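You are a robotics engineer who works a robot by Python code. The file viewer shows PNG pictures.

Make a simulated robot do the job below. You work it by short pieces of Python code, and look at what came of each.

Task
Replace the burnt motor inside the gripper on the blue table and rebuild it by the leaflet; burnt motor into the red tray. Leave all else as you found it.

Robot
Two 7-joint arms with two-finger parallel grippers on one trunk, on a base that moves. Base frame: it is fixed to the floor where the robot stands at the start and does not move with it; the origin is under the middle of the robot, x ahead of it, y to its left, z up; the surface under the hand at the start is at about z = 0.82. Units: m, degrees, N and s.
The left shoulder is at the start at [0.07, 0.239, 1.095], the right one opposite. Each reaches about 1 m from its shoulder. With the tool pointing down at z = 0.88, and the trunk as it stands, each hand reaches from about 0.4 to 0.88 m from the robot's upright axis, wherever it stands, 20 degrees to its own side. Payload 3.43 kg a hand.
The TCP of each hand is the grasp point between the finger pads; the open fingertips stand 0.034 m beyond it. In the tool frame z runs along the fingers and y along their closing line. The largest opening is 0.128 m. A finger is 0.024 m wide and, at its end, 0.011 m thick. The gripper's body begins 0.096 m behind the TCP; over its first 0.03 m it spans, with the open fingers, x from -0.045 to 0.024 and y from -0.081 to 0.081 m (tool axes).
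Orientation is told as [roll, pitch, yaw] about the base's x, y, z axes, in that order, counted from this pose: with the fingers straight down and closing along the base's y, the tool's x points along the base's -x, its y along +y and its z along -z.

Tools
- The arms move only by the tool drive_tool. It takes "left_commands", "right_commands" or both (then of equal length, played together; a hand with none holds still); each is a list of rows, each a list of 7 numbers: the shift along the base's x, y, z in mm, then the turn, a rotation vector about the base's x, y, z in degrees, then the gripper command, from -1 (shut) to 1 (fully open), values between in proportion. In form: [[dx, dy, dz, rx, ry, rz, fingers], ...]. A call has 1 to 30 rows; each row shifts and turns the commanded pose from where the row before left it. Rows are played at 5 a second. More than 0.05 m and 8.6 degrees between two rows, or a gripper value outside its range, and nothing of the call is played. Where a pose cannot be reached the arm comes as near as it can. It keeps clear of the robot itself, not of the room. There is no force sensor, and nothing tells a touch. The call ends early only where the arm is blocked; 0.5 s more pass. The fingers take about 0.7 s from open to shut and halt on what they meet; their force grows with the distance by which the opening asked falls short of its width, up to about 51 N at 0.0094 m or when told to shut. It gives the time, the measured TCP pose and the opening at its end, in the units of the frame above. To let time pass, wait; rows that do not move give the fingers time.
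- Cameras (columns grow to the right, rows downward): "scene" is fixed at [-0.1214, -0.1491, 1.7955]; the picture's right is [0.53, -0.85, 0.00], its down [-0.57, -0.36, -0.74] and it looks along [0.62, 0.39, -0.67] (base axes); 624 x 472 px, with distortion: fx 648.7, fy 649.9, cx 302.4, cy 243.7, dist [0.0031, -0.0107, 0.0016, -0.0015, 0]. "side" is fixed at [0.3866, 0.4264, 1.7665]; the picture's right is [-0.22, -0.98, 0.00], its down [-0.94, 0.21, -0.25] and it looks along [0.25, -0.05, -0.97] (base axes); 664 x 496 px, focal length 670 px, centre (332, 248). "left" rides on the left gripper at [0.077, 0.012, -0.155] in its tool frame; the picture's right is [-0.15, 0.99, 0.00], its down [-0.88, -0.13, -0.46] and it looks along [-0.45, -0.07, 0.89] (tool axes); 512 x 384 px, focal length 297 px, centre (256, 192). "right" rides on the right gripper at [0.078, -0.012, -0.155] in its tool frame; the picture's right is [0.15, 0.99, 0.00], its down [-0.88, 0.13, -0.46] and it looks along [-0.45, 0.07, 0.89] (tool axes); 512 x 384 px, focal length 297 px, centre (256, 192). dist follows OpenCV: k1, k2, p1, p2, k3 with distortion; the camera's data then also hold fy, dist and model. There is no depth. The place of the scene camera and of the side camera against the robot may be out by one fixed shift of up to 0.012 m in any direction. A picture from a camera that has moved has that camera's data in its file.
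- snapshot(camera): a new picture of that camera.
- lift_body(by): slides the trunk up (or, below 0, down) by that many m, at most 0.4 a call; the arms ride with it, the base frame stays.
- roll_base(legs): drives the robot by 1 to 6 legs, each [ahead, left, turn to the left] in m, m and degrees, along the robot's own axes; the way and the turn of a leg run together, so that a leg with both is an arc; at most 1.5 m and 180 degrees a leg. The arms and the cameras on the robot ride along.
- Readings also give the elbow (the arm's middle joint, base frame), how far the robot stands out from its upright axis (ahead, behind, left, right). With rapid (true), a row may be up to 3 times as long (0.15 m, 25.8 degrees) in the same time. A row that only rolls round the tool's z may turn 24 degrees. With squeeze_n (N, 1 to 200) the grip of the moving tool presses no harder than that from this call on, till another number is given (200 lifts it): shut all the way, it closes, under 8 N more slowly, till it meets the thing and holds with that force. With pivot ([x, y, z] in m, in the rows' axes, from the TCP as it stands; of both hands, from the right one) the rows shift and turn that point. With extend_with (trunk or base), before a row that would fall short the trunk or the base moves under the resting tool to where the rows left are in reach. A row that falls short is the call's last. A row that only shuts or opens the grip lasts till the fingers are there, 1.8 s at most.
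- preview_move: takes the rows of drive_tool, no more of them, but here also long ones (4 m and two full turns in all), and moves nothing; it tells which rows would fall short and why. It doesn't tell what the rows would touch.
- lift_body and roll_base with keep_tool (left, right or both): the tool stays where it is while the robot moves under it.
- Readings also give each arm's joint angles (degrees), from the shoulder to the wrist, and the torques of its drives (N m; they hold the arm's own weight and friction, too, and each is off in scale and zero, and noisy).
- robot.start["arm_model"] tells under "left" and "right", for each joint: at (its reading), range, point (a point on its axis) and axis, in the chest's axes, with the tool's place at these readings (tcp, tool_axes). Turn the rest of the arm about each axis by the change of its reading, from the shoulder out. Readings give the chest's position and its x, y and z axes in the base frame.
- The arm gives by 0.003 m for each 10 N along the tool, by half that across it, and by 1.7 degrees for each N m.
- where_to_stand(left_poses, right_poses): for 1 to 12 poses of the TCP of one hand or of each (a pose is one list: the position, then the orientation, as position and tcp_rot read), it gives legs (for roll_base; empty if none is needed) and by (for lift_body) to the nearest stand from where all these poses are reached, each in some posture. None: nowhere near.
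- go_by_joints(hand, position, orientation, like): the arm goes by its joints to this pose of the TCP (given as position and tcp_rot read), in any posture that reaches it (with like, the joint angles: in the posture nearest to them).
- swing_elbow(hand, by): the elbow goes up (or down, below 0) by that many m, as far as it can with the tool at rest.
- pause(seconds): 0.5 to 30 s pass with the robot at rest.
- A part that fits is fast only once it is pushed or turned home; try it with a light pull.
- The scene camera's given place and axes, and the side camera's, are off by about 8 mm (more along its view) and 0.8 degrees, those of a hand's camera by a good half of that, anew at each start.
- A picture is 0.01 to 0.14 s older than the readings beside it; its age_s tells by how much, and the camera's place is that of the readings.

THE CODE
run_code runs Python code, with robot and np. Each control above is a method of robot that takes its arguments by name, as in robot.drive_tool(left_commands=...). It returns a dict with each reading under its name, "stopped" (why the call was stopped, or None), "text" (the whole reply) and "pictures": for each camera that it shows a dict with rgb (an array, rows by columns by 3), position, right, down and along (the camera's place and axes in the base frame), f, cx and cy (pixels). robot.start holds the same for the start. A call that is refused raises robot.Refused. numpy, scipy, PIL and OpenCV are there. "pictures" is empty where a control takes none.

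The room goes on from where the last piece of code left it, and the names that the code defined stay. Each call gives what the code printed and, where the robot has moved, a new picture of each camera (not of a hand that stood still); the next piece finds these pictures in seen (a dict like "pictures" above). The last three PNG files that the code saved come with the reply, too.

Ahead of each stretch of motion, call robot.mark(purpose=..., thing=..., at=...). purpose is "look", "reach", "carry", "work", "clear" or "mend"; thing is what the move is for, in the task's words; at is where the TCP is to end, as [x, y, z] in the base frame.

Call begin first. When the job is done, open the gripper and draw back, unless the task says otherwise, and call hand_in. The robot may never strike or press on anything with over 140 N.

Request:
begin()

```text
The code runs in /workdir/runs/start0.
clock: 0.0
left_position: [0.4164, 0.4891, 1.0617]
left_tcp_rot: [0.1, 0.0, 0.0]
left_gripper_width: 0.1278
left_joint angles: [0.3, 117.1, 11.6, 115.6, 119.2, -88.1, 27.9]
left_joint torques: [12.56, 25.01, 7.75, -2.83, 0.16, -0.23, -0.07]
left_elbow: [0.1026, 0.6196, 1.2954]
right_position: [0.6306, 0.028, 0.9977]
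right_tcp_rot: [-0.2, 0.0, 0.1]
right_gripper_width: 0.128
right_joint angles: [93.4, 8.0, -72.4, 79.6, -90.0, 108.3, -107.9]
right_joint torques: [26.33, -0.83, 11.46, -2.37, -0.42, -0.18, -0.1]
right_elbow: [0.4997, -0.2687, 1.1295]
trunk travel left (down, up): [-0.575, 0.365]
robot x, y, heading: [0.0037, -0.0017, 0.0]
stands out: [0.68, 0.299, 0.707, 0.344]
chest position: [0.0044, 0.0031, 1.0944]
chest axes: [[1.0, 0.0, -0.0035], [0.0, 1.0, -0.0019], [0.0035, 0.0019, 1.0]]
at 0 s; pictures: scene, right, left, side
```

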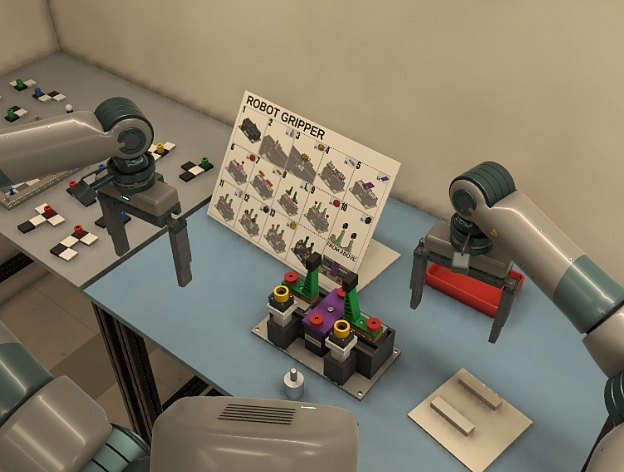

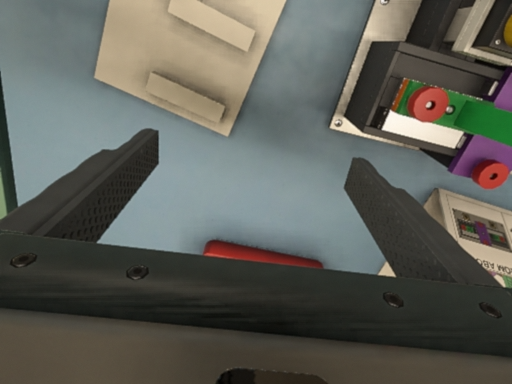

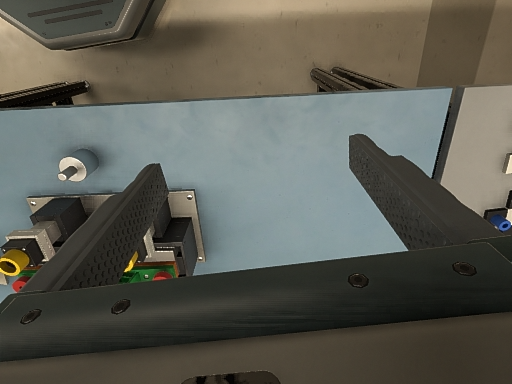

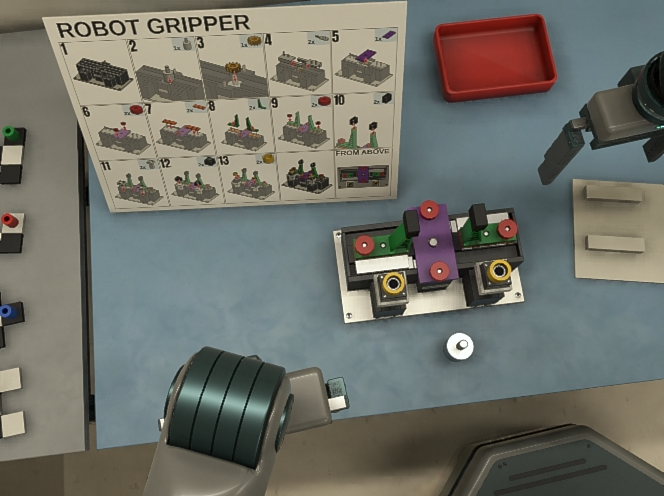

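```python
from PIL import Image
import cv2, os
print(os.getcwd())
S=robot.start
print(S.keys())
for k,v in S['pictures'].items():
    print(k,{a:(b if a!='rgb' else b.shape) for a,b in v.items()})
print(S['arm_model'])
def up(rgb,box,s,name):
    im=Image.fromarray(rgb).crop(box)
    im=im.resize((int(im.width*s),int(im.height*s)),Image.LANCZOS); im.save(name)
P=S['pictures']
up(P['side']['rgb'],(40,0,420,220),4,'a.png')
up(P['side']['rgb'],(320,180,540,380),6,'b.png')
up(P['scene']['rgb'],(230,230,430,420),6,'c.png')
```

```text
/workdir/runs/start0
dict_keys(['stopped', 'text', 'clock', 'left_position', 'left_tcp_rot', 'left_gripper_width', 'left_joint angles', 'left_joint torques', 'left_elbow', 'right_position', 'right_tcp_rot', 'right_gripper_width', 'right_joint angles', 'right_joint torques', 'right_elbow', 'trunk travel left (down, up)', 'robot x, y, heading', 'stands out', 'chest position', 'chest axes', 'pictures', 'arm_model'])
scene {'position': array([-0.1214, -0.1491,  1.7955]), 'right': array([ 0.5333, -0.846 ,  0.    ]), 'down': array([-0.5704, -0.3595, -0.7385]), 'along': array([ 0.6248,  0.3938, -0.6742]), 'f': 648.7, 'cx': 302.4, 'cy': 243.7, 'fy': 649.9, 'dist': array([ 0.0031, -0.0107,  0.0016, -0.0015,  0.    ]), 'model': 'radial', 'age_s': 0.045, 'rgb': (472, 624, 3)}
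right {'position': array([0.5541, 0.0174, 1.1517]), 'right': array([-1.464e-01,  9.892e-01, -7.000e-04]), 'down': array([0.881 , 0.1307, 0.4546]), 'along': array([ 0.4498,  0.0659, -0.8907]), 'f': 297.1, 'cx': 256.0, 'cy': 192.0, 'age_s': 0.045, 'rgb': (384, 512, 3)}
left {'position': array([0.3403, 0.4984, 1.2179]), 'right': array([ 0.1447,  0.9895, -0.0011]), 'down': array([ 0.8814, -0.1284,  0.4547]), 'along': array([ 0.4498, -0.0668, -0.8906]), 'f': 297.1, 'cx': 256.0, 'cy': 192.0, 'age_s': 0.021, 'rgb': (384, 512, 3)}
side {'position': array([0.3866, 0.4264, 1.7665]), 'right': array([-0.2164, -0.9763,  0.    ]), 'down': array([-0.9446,  0.2093, -0.2529]), 'along': array([ 0.2469, -0.0547, -0.9675]), 'f': 669.8, 'cx': 332.0, 'cy': 248.0, 'age_s': 0.017, 'rgb': (496, 664, 3)}
{'left': {'at': [0.28, 117.05, 11.58, 115.58, 119.18, -88.14, 27.9], 'range': [[-66.0, 170.0], [-23.0, 147.0], [-147.0, 147.0], [2.0, 144.0], [-164.0, 164.0], [-115.0, 115.0], [-172.0, 172.0]], 'point': [[0.0661, 0.1612, 0.0009], [0.0661, 0.2373, 0.0011], [0.0656, 0.3517, 0.0597], [0.0964, 0.6155, 0.2027], [0.2053, 0.5901, 0.2157], [0.4076, 0.4833, 0.2092], [0.4079, 0.4835, 0.1542]], 'axis': [[0.0, -1.0, -0.0019], [1.0, 0.0, 0.0085], [0.0039, -0.8897, -0.4565], [0.2081, 0.4472, -0.8699], [-0.8839, 0.4667, 0.0285], [-0.4671, -0.8842, -0.0058], [-0.0062, -0.0033, 1.0]], 'slides': [False, False, False, False, False, False, False], 'tcp': [0.4091, 0.4841, -0.0268], 'tool_axes': [[-1.0, -0.001, -0.0062], [-0.001, 1.0, 0.0033], [0.0062, 0.0033, -1.0]]}, 'right': {'at': [93.39, 8.01, -72.41, 79.59, -90.03, 108.27, -107.92], 'range': [[-66.0, 170.0], [-23.0, 147.0], [-147.0, 147.0], [2.0, 144.0], [-164.0, 164.0], [-115.0, 115.0], [-172.0, 172.0]], 'point': [[0.0661, -0.1654, 0.0003], [0.0661, -0.2415, 0.0001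], [0.1931, -0.2595, 0.0081], [0.4932, -0.2705, 0.0368], [0.5556, -0.1833, 0.0711], [0.622, 0.0233, 0.1439], [0.6224, 0.0234, 0.0889]], 'axis': [[0.0, -1.0, -0.0019], [0.0626, 0.0019, -0.998], [0.9883, -0.1394, 0.0617], [-0.1017, -0.3011, 0.9481], [0.2904, 0.9026, 0.3178], [-0.9514, 0.3078, -0.0049], [0.0061, 0.0028, -1.0]], 'slides': [False, False, False, False, False, False, False], 'tcp': [0.6235, 0.0239, -0.0921], 'tool_axes': [[-1.0, 0.0001, -0.0061], [0.0001, 1.0, 0.0028], [0.0061, 0.0028, -1.0]]}}
at 0 s; pictures: a.png, b.png, c.png
```

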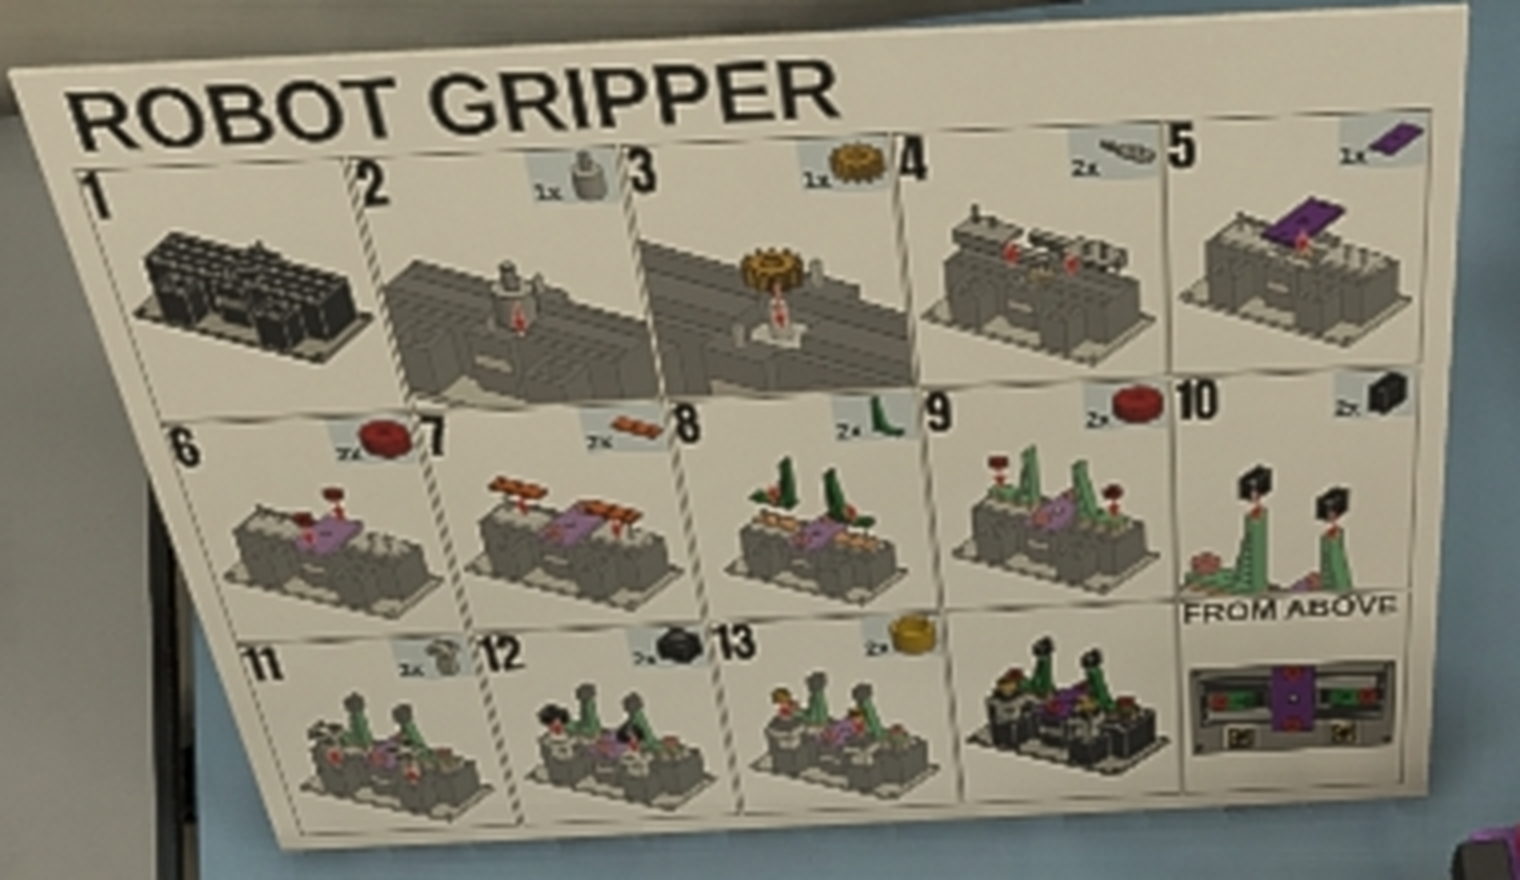

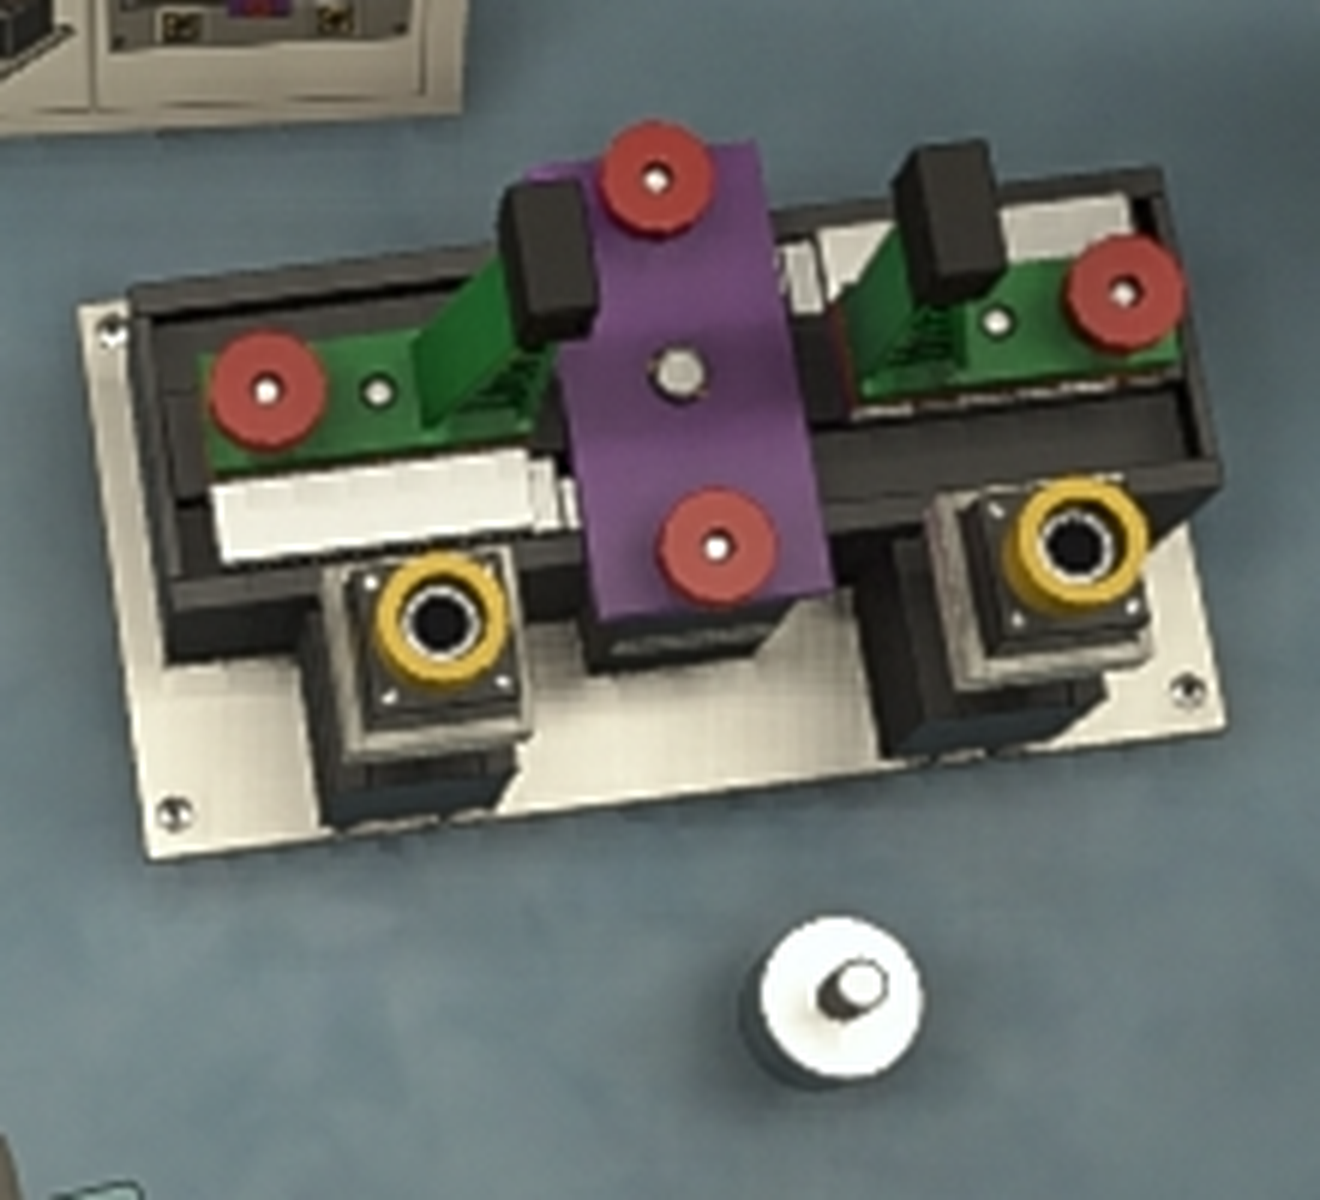

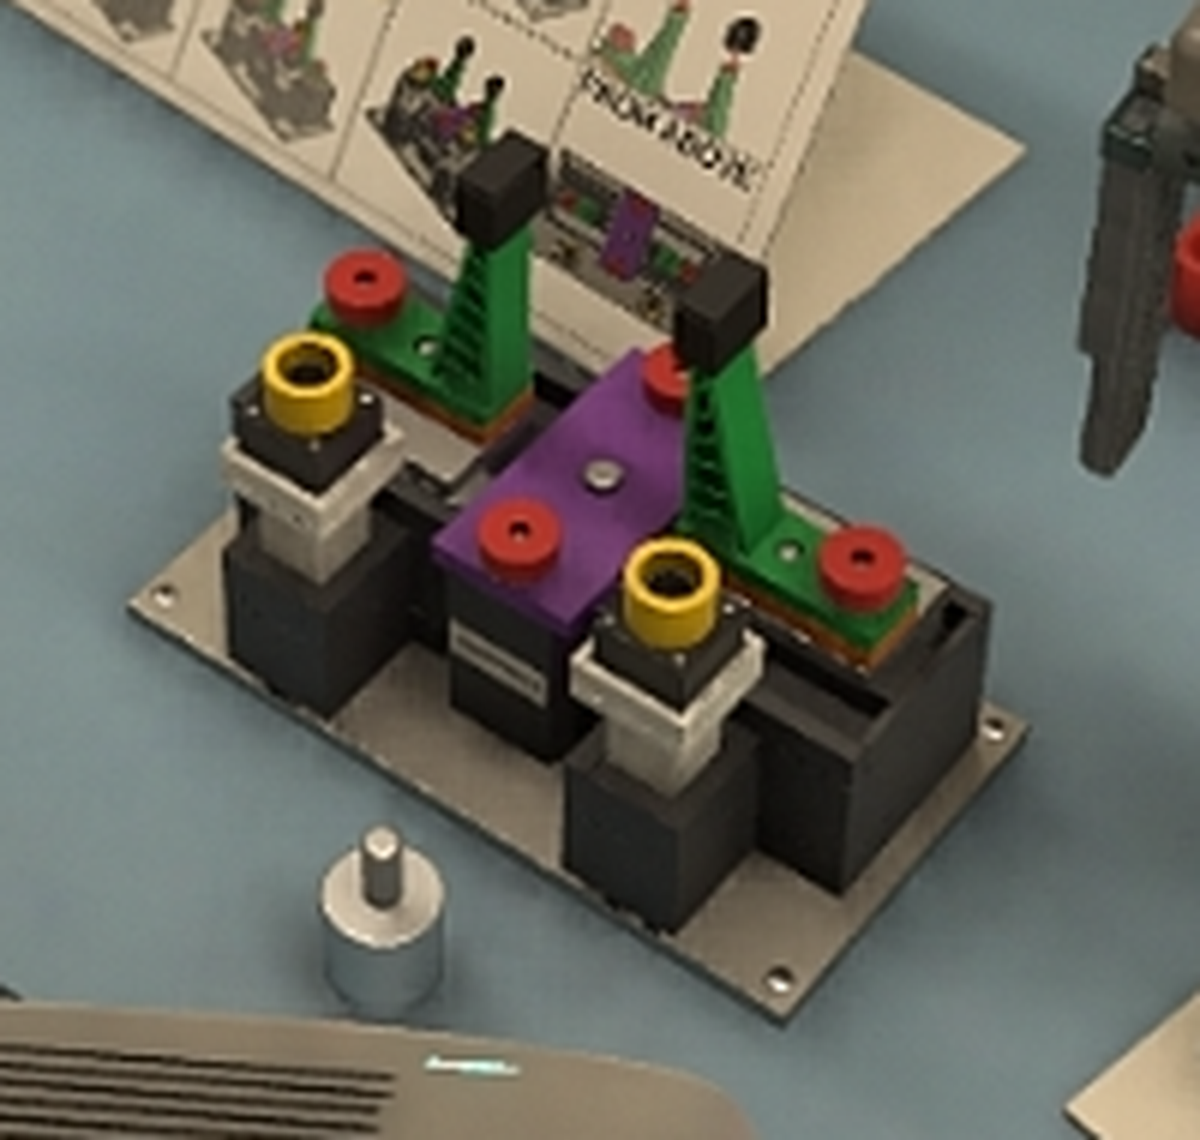

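```python
def avg(cam,n=8):
    ims=[]
    for i in range(n):
        r=robot.snapshot(camera=cam)
        p=r['pictures'][cam]
        ims.append(p['rgb'].astype(float))
    q=dict(p); q['rgb']=np.clip(np.mean(ims,0)+.5,0,255).astype(np.uint8)
    return q, np.std(ims,0).mean()
A0={}
for c in ['side','scene','left','right']:
    A0[c],s=avg(c); print(c,s)
print(robot.snapshot(camera='side')['text'])
up(A0['side']['rgb'],(120,25,280,110),10,'a.png')
up(A0['side']['rgb'],(260,20,410,110),10,'b.png')
up(A0['side']['rgb'],(70,85,240,165),9,'c.png')
```

```text
side 0.6942467197445105
scene 0.720770781604629
left 3.633649582463827
right 7.324975822415123
taken
at 0 s; pictures: a.png, b.png, c.png
```

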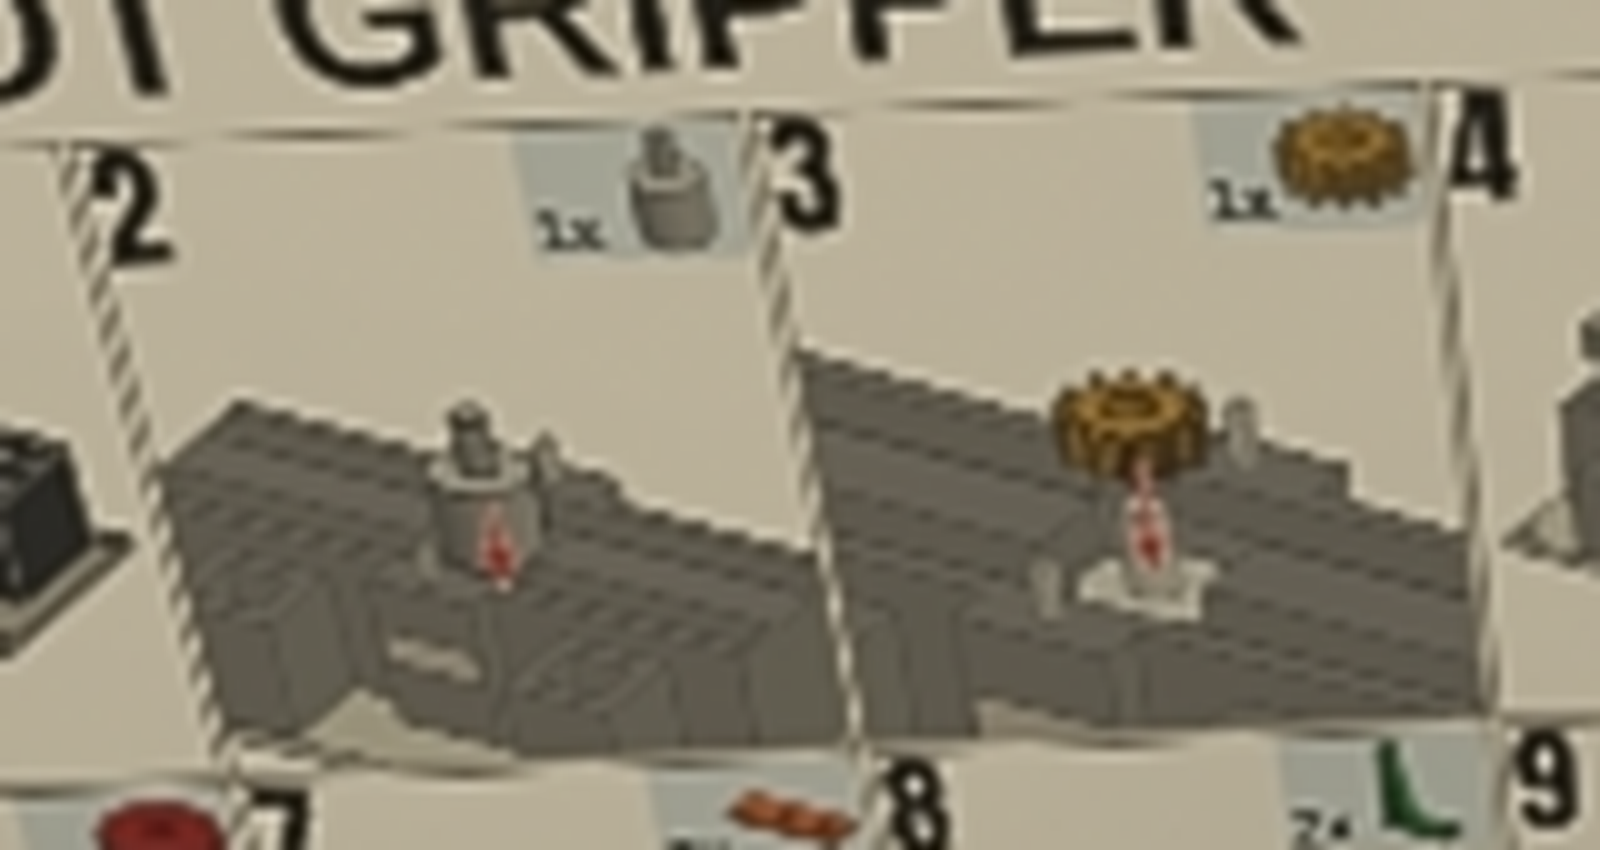

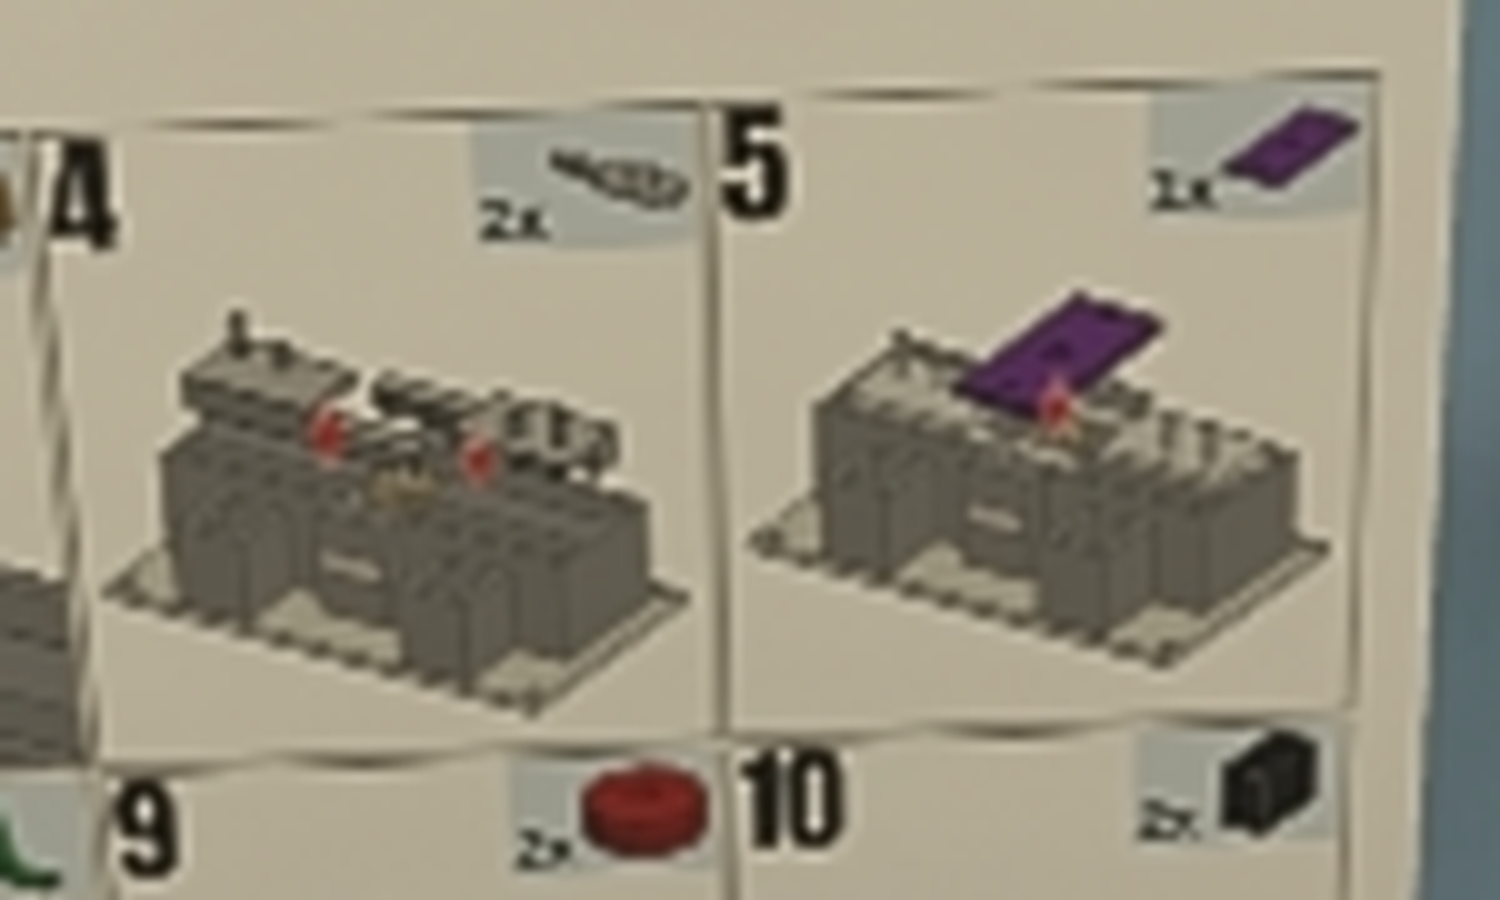

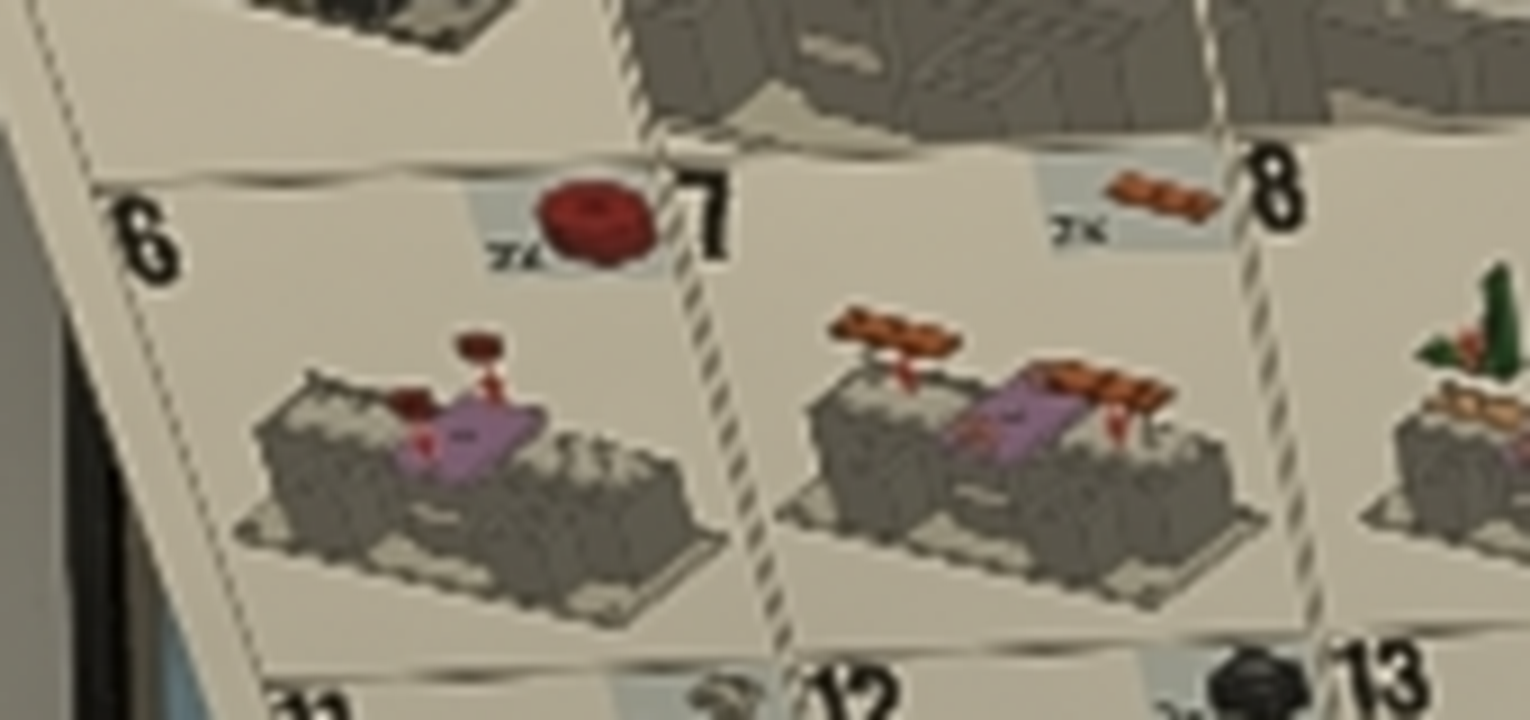

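```python
up(A0['right']['rgb'],(312,0,512,220),6,'a.png')
up(A0['left']['rgb'],(0,130,220,310),7,'b.png')
up(A0['right']['rgb'],(70,0,310,160),6,'c.png')
```

```text
at 0 s; pictures: a.png, b.png, c.png
```

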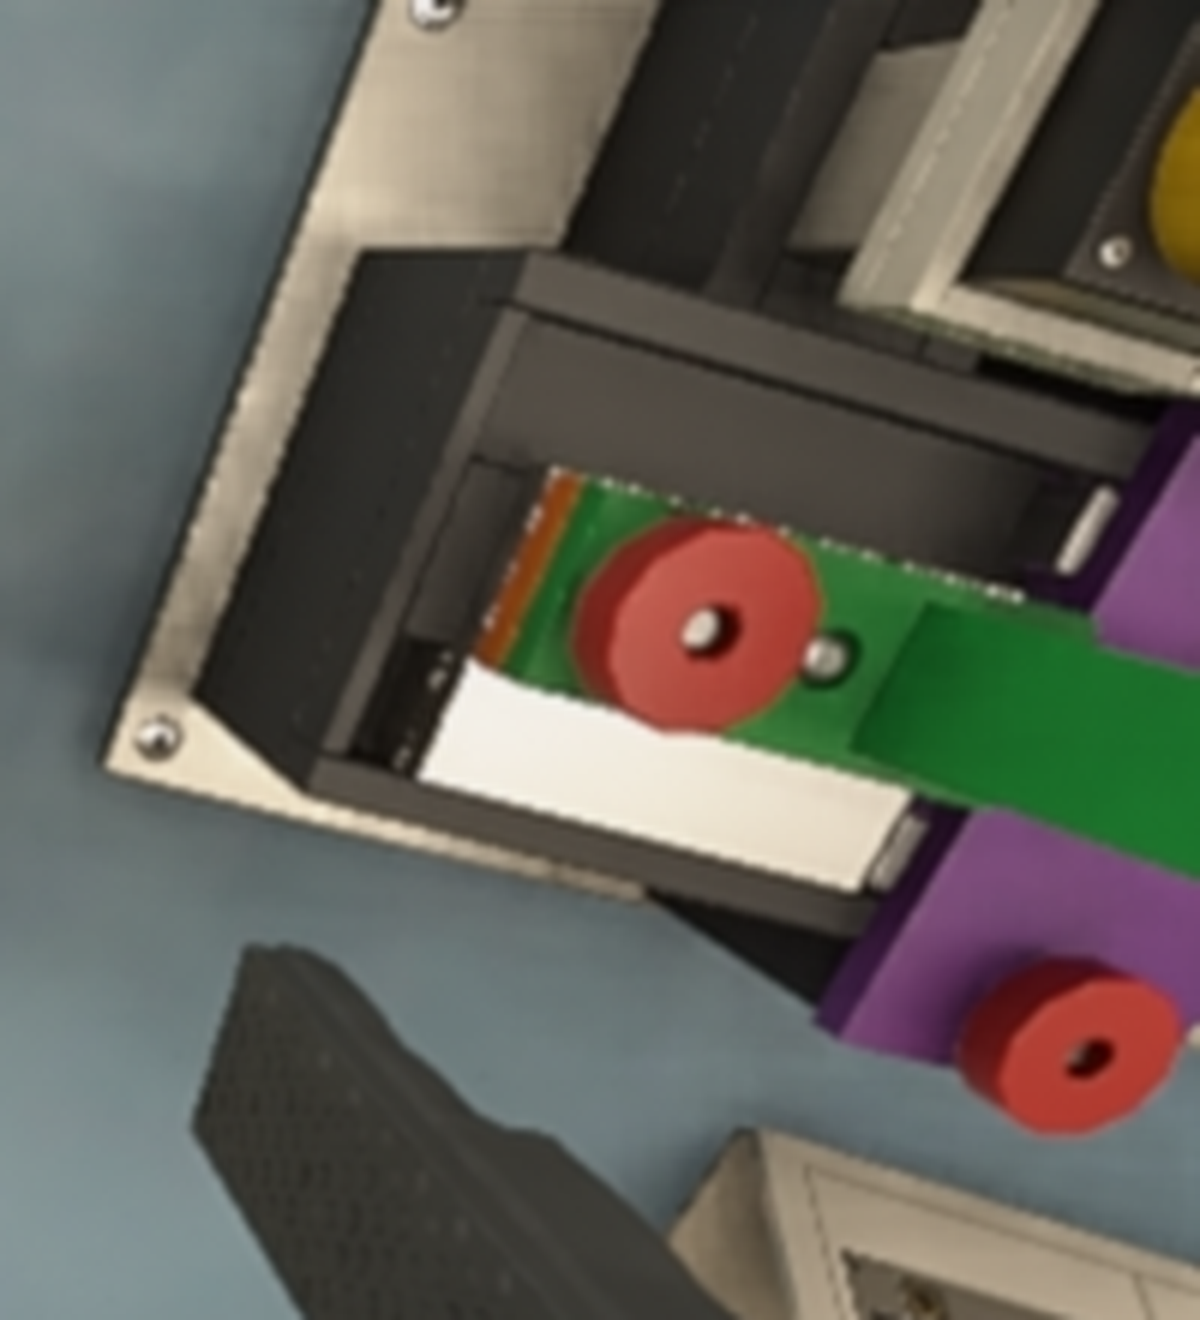

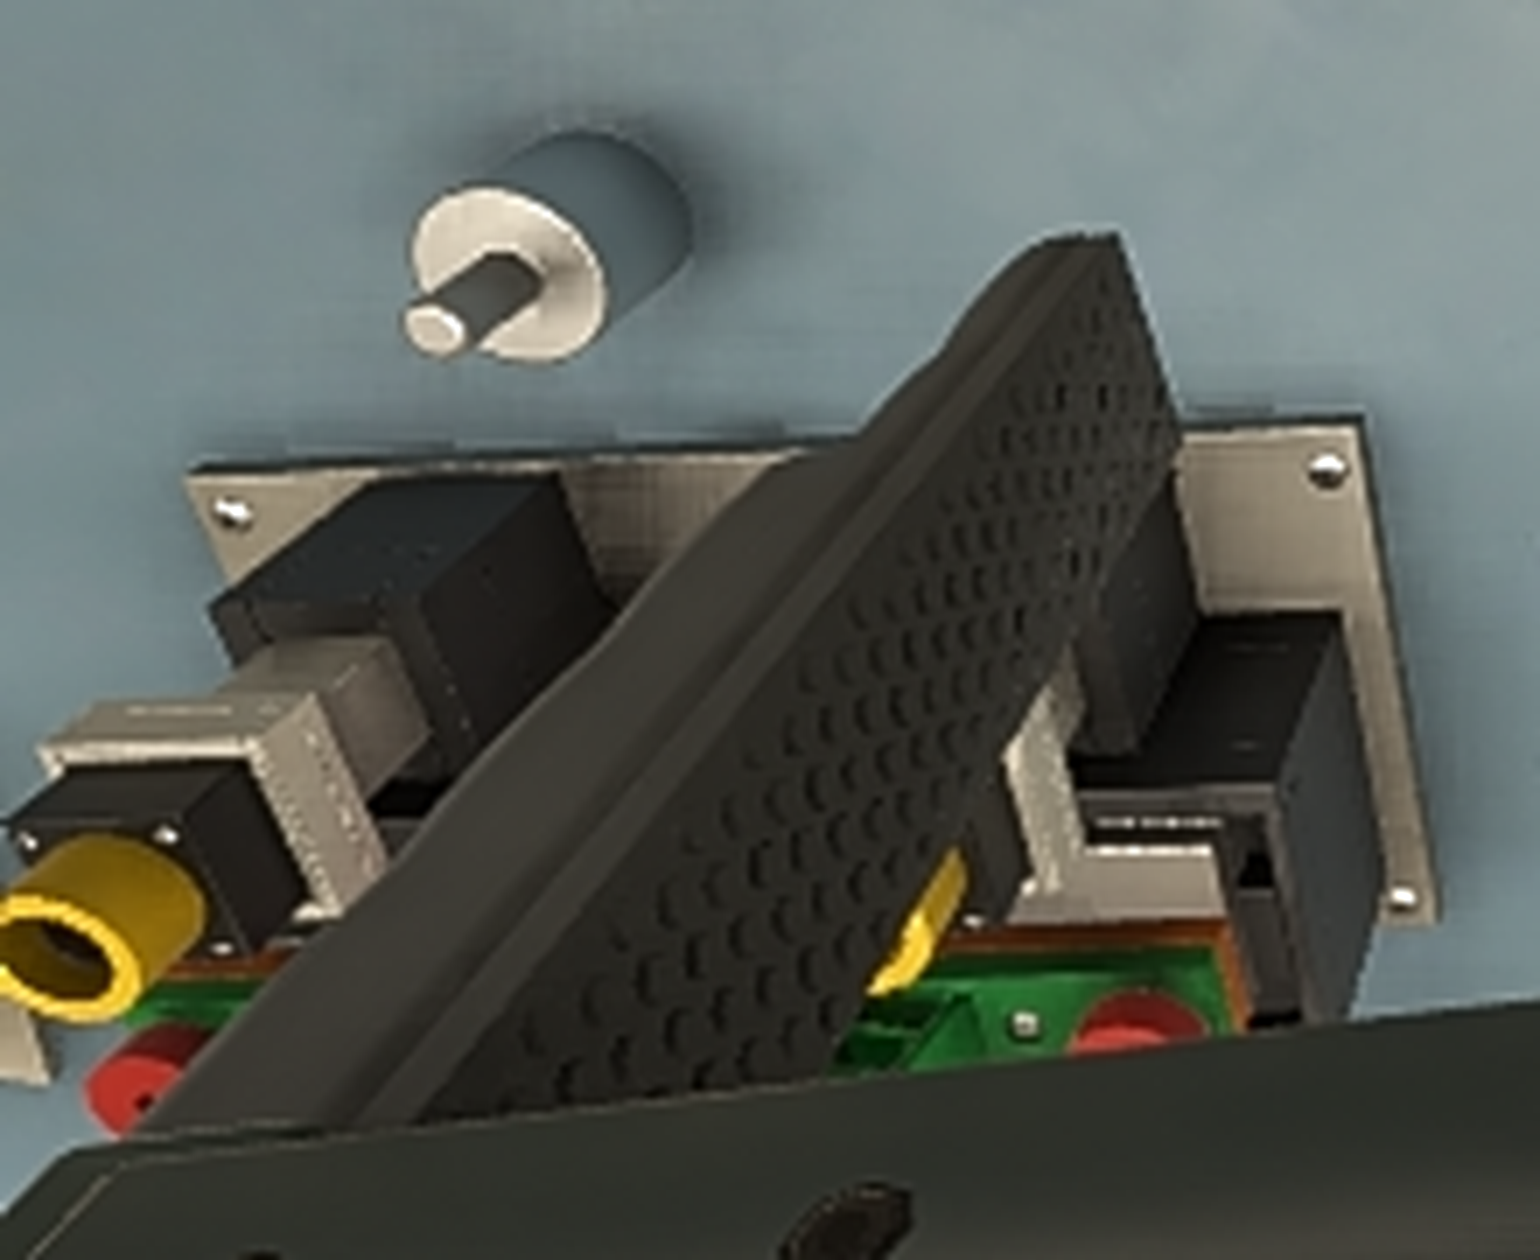

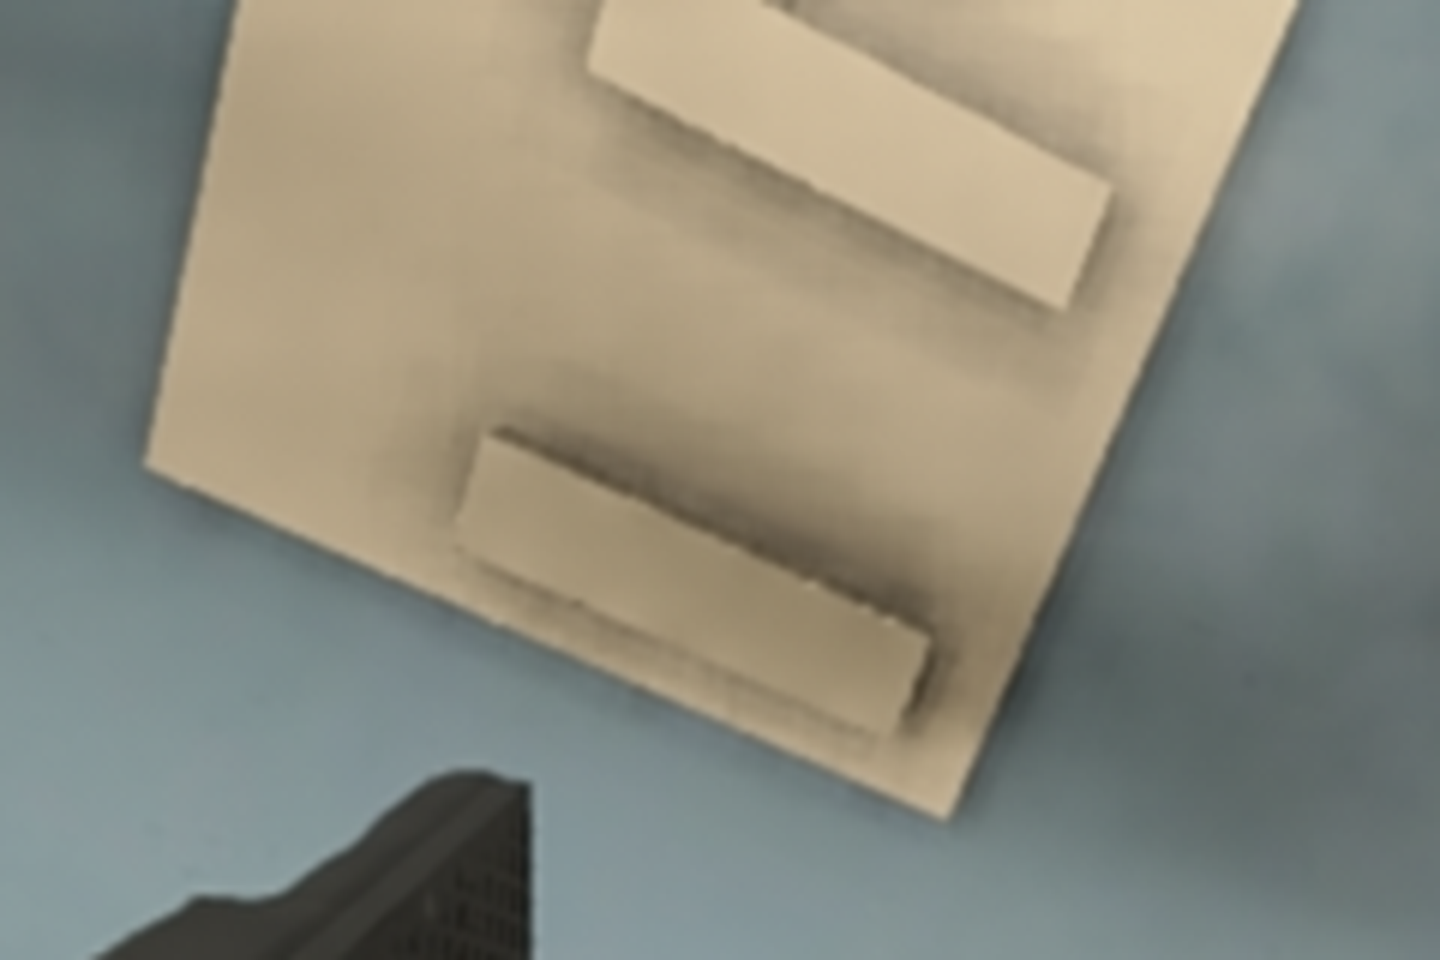

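```python
from scipy.spatial.transform import Rotation as Rot
from scipy.optimize import least_squares
np.set_printoptions(precision=4,suppress=True,linewidth=160)
def camR(p): 
    M=np.array([p['right'],p['down'],p['along']],float).T
    U,_,V=np.linalg.svd(M); return U@V
def corr(p,c):
    R=camR(p); q=dict(p)
    q['position']=np.array(p['position'])+R@c[:3]
    R2=R@Rot.from_rotvec(c[3:6]).as_matrix()
    q['right'],q['down'],q['along']=R2.T
    return q
def proj(p,X):
    X=np.asarray(X,float)
    R=np.array([p['right'],p['down'],p['along']]).T
    c=(X-p['position'])@R
    x=c[...,0]/c[...,2]; y=c[...,1]/c[...,2]
    if 'dist' in p and p['dist'] is not None:
        k1,k2,p1,p2,k3=p['dist']; r2=x*x+y*y; k=1+k1*r2+k2*r2**2+k3*r2**3
        x,y=x*k+2*p1*x*y+p2*(r2+2*x*x), y*k+p1*(r2+2*y*y)+2*p2*x*y
    return np.stack([p['cx']+p['f']*x,p['cy']+p.get('fy',p['f'])*y],-1)
def ray(p,uv):
    x=(uv[0]-p['cx'])/p['f']; y=(uv[1]-p['cy'])/p.get('fy',p['f'])
    if 'dist' in p and p['dist'] is not None:
        x,y=cv2.undistortPoints(np.array([[[x,y]]],float),np.eye(3),np.array(p['dist'],float))[0,0]
    d=np.array(p['right'])*x+np.array(p['down'])*y+np.array(p['along']); return d/np.linalg.norm(d)
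def onz(p,uv,z):
    d=ray(p,uv); return p['position']+d*(z-p['position'][2])/d[2]
def tri(obs):
    A=np.zeros((3,3));b=np.zeros(3)
    for p,uv in obs:
        d=ray(p,uv); M=np.eye(3)-np.outer(d,d); A+=M; b+=M@p['position']
    return np.linalg.solve(A,b)
def cv(o,s,d): return {k:(o[0]+v[0]/s,o[1]+v[1]/s) for k,v in d.items()}
OBS=[] # (camname, pic, {pt:uv})
OBS.append(('side',A0['side'],cv((320,180),6,dict(sFL=(174,815),sFR=(1188,691),sBL=(112,331),cFL=(147,861),cFR=(1226,727),cBL=(79,305),nL=(267,388),nR=(1126,291),nF=(657,177),nN=(718,545),shaft=(680,371),pL=(378,391),pR=(997,322),yL=(441,617),yR=(1083,539),mS=(862,984),mB=(842,997),
   vNL=(601,619),vNR=(833,587),vFR=(757,141),hNR=(1221,462),hFR=(1162,168),hFL=(130,290)))))
OBS.append(('scene',A0['scene'],cv((230,230),6,dict(sFL=(163,597),sFR=(779,979),sBR=(994,727),cFL=(127,607),cFR=(783,1020),cBR=(1030,728),nL=(365,275),nR=(862,555),nN=(519,528),shaft=(603,472),pL=(428,346),pR=(790,550),yL=(308,364),yR=(671,569),mS=(381,840),mB=(383,897),
   vNL=(433,541),vNR=(568,622),vFL=(635,347),hNR=(852,762),hFR=(993,601)))))
OBS.append(('right',A0['right'],cv((312,0),6,dict(sBR=(157,737),sFR=(435,5),cBR=(103,767),nR=(714,630),nF=(1090,1057),pR=(825,657),vFR=(842,1041),hNR=(532,250),hFR=(305,793)))))
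OBS.append(('left',A0['left'],cv((0,130),7,dict(sFR=(232,511),sFL=(1327,468),sBL=(1403,897),cFR=(188,475),cFL=(1358,425),cBL=(1436,922),mS=(435,327),mB=(509,275),yR=(55,958),pL=(1024,1023)))))
CAMS=['side','scene','left','right']
def BA(OBS,verbose=True):
    names=sorted({k for _,_,d in OBS for k in d if sum(k in e for _,_,e in OBS)>=2})
    X0=np.array([tri([(p,d[k]) for _,p,d in OBS if k in d]) for k in names])
    def res(x):
        C=x[:24].reshape(4,6); X=x[24:].reshape(-1,3); r=[]
        for c,p,d in OBS:
            q=corr(p,C[CAMS.index(c)])
            for k,uv in d.items():
                if k in names: r+=list((proj(q,X[names.index(k)])-uv)/0.35)
        for i,c in enumerate(CAMS):
            sp,sr=(0.008,0.6) if i<2 else (0.003,0.35)
            r+=list(C[i,:3]/sp)+list(C[i,3:]/np.radians(sr))
        return np.array(r)
    o=least_squares(res,np.r_[np.zeros(24),X0.ravel()],loss='soft_l1',x_scale=0.001)
    C=dict(zip(CAMS,o.x[:24].reshape(4,6))); X=dict(zip(names,o.x[24:].reshape(-1,3)))
    if verbose:
        for c in C: print(c,C[c][:3]*1000,np.degrees(C[c][3:]))
        for k in X: print(k,X[k],[ (c,np.round(proj(corr(p,C[c]),X[k])-d[k],1).tolist()) for c,p,d in OBS if k in d])
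    return C,X
CC,X=BA(OBS)
```

```text
side [3.2173 1.01   8.3101] [ 0.339  -0.0858  0.2751]
scene [1.2936 4.6414 8.1566] [ 0.4161 -0.1909 -0.0055]
left [ 1.5042 -2.263  -3.649 ] [ 0.1361 -0.1995  0.0085]
right [-1.8282  2.7034  0.4274] [ 0.2088 -0.1619  0.0522]
cBL [0.6576 0.3628 0.82  ] [('side', [-0.1, -0.0]), ('left', [-0.1, -0.0])]
cBR [0.6304 0.1084 0.823 ] [('scene', [-0.2, -0.1]), ('right', [-0.1, -0.0])]
cFL [0.5215 0.377  0.8203] [('side', [0.1, -0.2]), ('scene', [-0.1, -0.1]), ('left', [0.0, -0.2])]
cFR [0.4959 0.1219 0.8216] [('side', [-0.2, -0.0]), ('scene', [0.2, -0.1]), ('left', [-0.1, -0.2])]
hFR [0.6147 0.1203 0.8908] [('side', [0.0, -0.3]), ('scene', [-0.1, 0.1]), ('right', [0.0, -0.1])]
hNR [0.5406 0.1284 0.8891] [('side', [0.1, 3.8]), ('scene', [0.1, -0.1]), ('right', [-0.0, 0.2])]
mB [0.4523 0.2329 0.851 ] [('side', [0.3, 0.0]), ('scene', [0.1, -0.3]), ('left', [0.2, -0.2])]
mS [0.4523 0.2336 0.8766] [('side', [0.1, 0.0]), ('scene', [-0.1, 0.0]), ('left', [0.0, 0.1])]
nF [0.6313 0.2374 0.9124] [('side', [0.0, 0.0]), ('right', [-0.0, 0.0])]
nL [0.5995 0.3344 0.9275] [('side', [0.0, -0.0]), ('scene', [-0.1, 0.0])]
nN [0.5478 0.246  0.912 ] [('side', [0.0, -0.0]), ('scene', [-0.0, 0.0])]
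nR [0.5796 0.1489 0.928 ] [('side', [0.0, -0.1]), ('scene', [-0.1, 0.2]), ('right', [0.0, 0.0])]
pL [0.5975 0.3093 0.9114] [('side', [-0.0, 0.1]), ('scene', [0.1, -0.0]), ('left', [0.0, 0.0])]
pR [0.5823 0.1735 0.9131] [('side', [0.1, 0.0]), ('scene', [-0.3, -0.1]), ('right', [-0.1, 0.0])]
sBL [0.6496 0.3564 0.819 ] [('side', [-0.1, -0.0]), ('left', [-0.1, -0.0])]
sBR [0.6231 0.1166 0.8248] [('scene', [0.2, 0.1]), ('right', [0.1, 0.0])]
sFL [0.5302 0.3685 0.822 ] [('side', [0.1, 0.0]), ('scene', [0.0, -0.1]), ('left', [0.1, -0.0])]
sFR [0.5059 0.1289 0.8238] [('side', [-0.2, 0.0]), ('scene', [0.2, 0.2]), ('right', [-0.0, -0.2]), ('left', [0.1, 0.5])]
shaft [0.5901 0.2414 0.9   ] [('side', [-0.0, 0.0]), ('scene', [0.0, -0.0])]
vFR [0.6384 0.2104 0.8994] [('side', [-0.0, -0.0]), ('right', [0.0, -0.0])]
vNL [0.5403 0.2721 0.8973] [('side', [0.1, -0.1]), ('scene', [-0.2, 0.1])]
vNR [0.5357 0.2209 0.8972] [('side', [-0.1, 0.1]), ('scene', [0.2, -0.1])]
yL [0.5379 0.3138 0.9532] [('side', [0.0, -0.0]), ('scene', [-0.0, 0.0])]
yR [0.5244 0.1822 0.9549] [('side', [-0.4, -0.0]), ('scene', [0.1, 0.3]), ('left', [-0.1, 0.1])]
at 0 s; pictures: none, as the robot has not moved
```

```python
R0=np.diag([-1.,1,-1])
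def toolR(rpy): return Rot.from_euler('xyz',rpy,degrees=True).as_matrix()@R0
for h in ['right','left']:
    p=np.array(S[h+'_position']); R=toolR(S[h+'_tcp_rot'])
    print(h,'cam in tool',R.T@(A0[h]['position']-p), (R.T@camR(A0[h])).T)
    for sx in (1,-1):
        for sy in (1,-1):
            Xw=p+R@np.array([sx*.012,sy*.064,.034])
            print(sx,sy,proj(A0[h],Xw),proj(corr(A0[h],CC[h]),Xw),proj(corr(A0['scene'],CC['scene']),Xw),proj(corr(A0['side'],CC['side']),Xw))
def gain(rgb,g=1.0,gam=0.6): return (255*np.clip(rgb/255.*g,0,1)**gam).astype(np.uint8)
up(gain(A0['right']['rgb']),(90,110,430,260),5,'a.png')
up(gain(A0['scene']['rgb']),(395,220,540,355),10,'b.png')
up(gain(A0['side']['rgb']),(425,0,664,295),5,'c.png')
```

```text
right cam in tool [ 0.0765 -0.011  -0.154 ] [[ 0.1447  0.9895 -0.0027]
 [-0.8813  0.1276 -0.4551]
 [-0.4499  0.0682  0.8905]]
1 1 [350.8875 163.829 ] [354.6623 160.7538] [415.3373 307.792 ] [549.4459 181.8992]
1 -1 [160.0081 137.3877] [163.5554 134.3515] [487.1344 338.7358] [645.9992 160.6234]
-1 1 [341.203  194.8565] [344.8591 192.0778] [421.2103 299.0686] [543.6939 164.5685]
-1 -1 [160.0323 171.1487] [163.4336 168.3495] [492.2733 329.1597] [639.6082 143.5769]
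left cam in tool [ 0.0761  0.0096 -0.1562] [[-0.1447  0.9895  0.0028]
 [-0.8813 -0.1276 -0.4549]
 [-0.4498 -0.0683  0.8905]]
1 1 [353.2708 135.5239] [350.3134 140.6084] [121.0948 254.2855] [209.2377 438.8847]
1 -1 [163.9138 161.8349] [164.536  166.3604] [178.4344 282.749 ] [328.2542 411.2031]
-1 1 [353.1817 169.1122] [350.4653 173.3953] [130.9133 246.3222] [205.2879 415.8893]
-1 -1 [173.3799 192.7229] [173.833 196.502] [187.9082 274.0133] [323.3358 388.6732]
at 0 s; pictures: a.png, b.png, c.png
```

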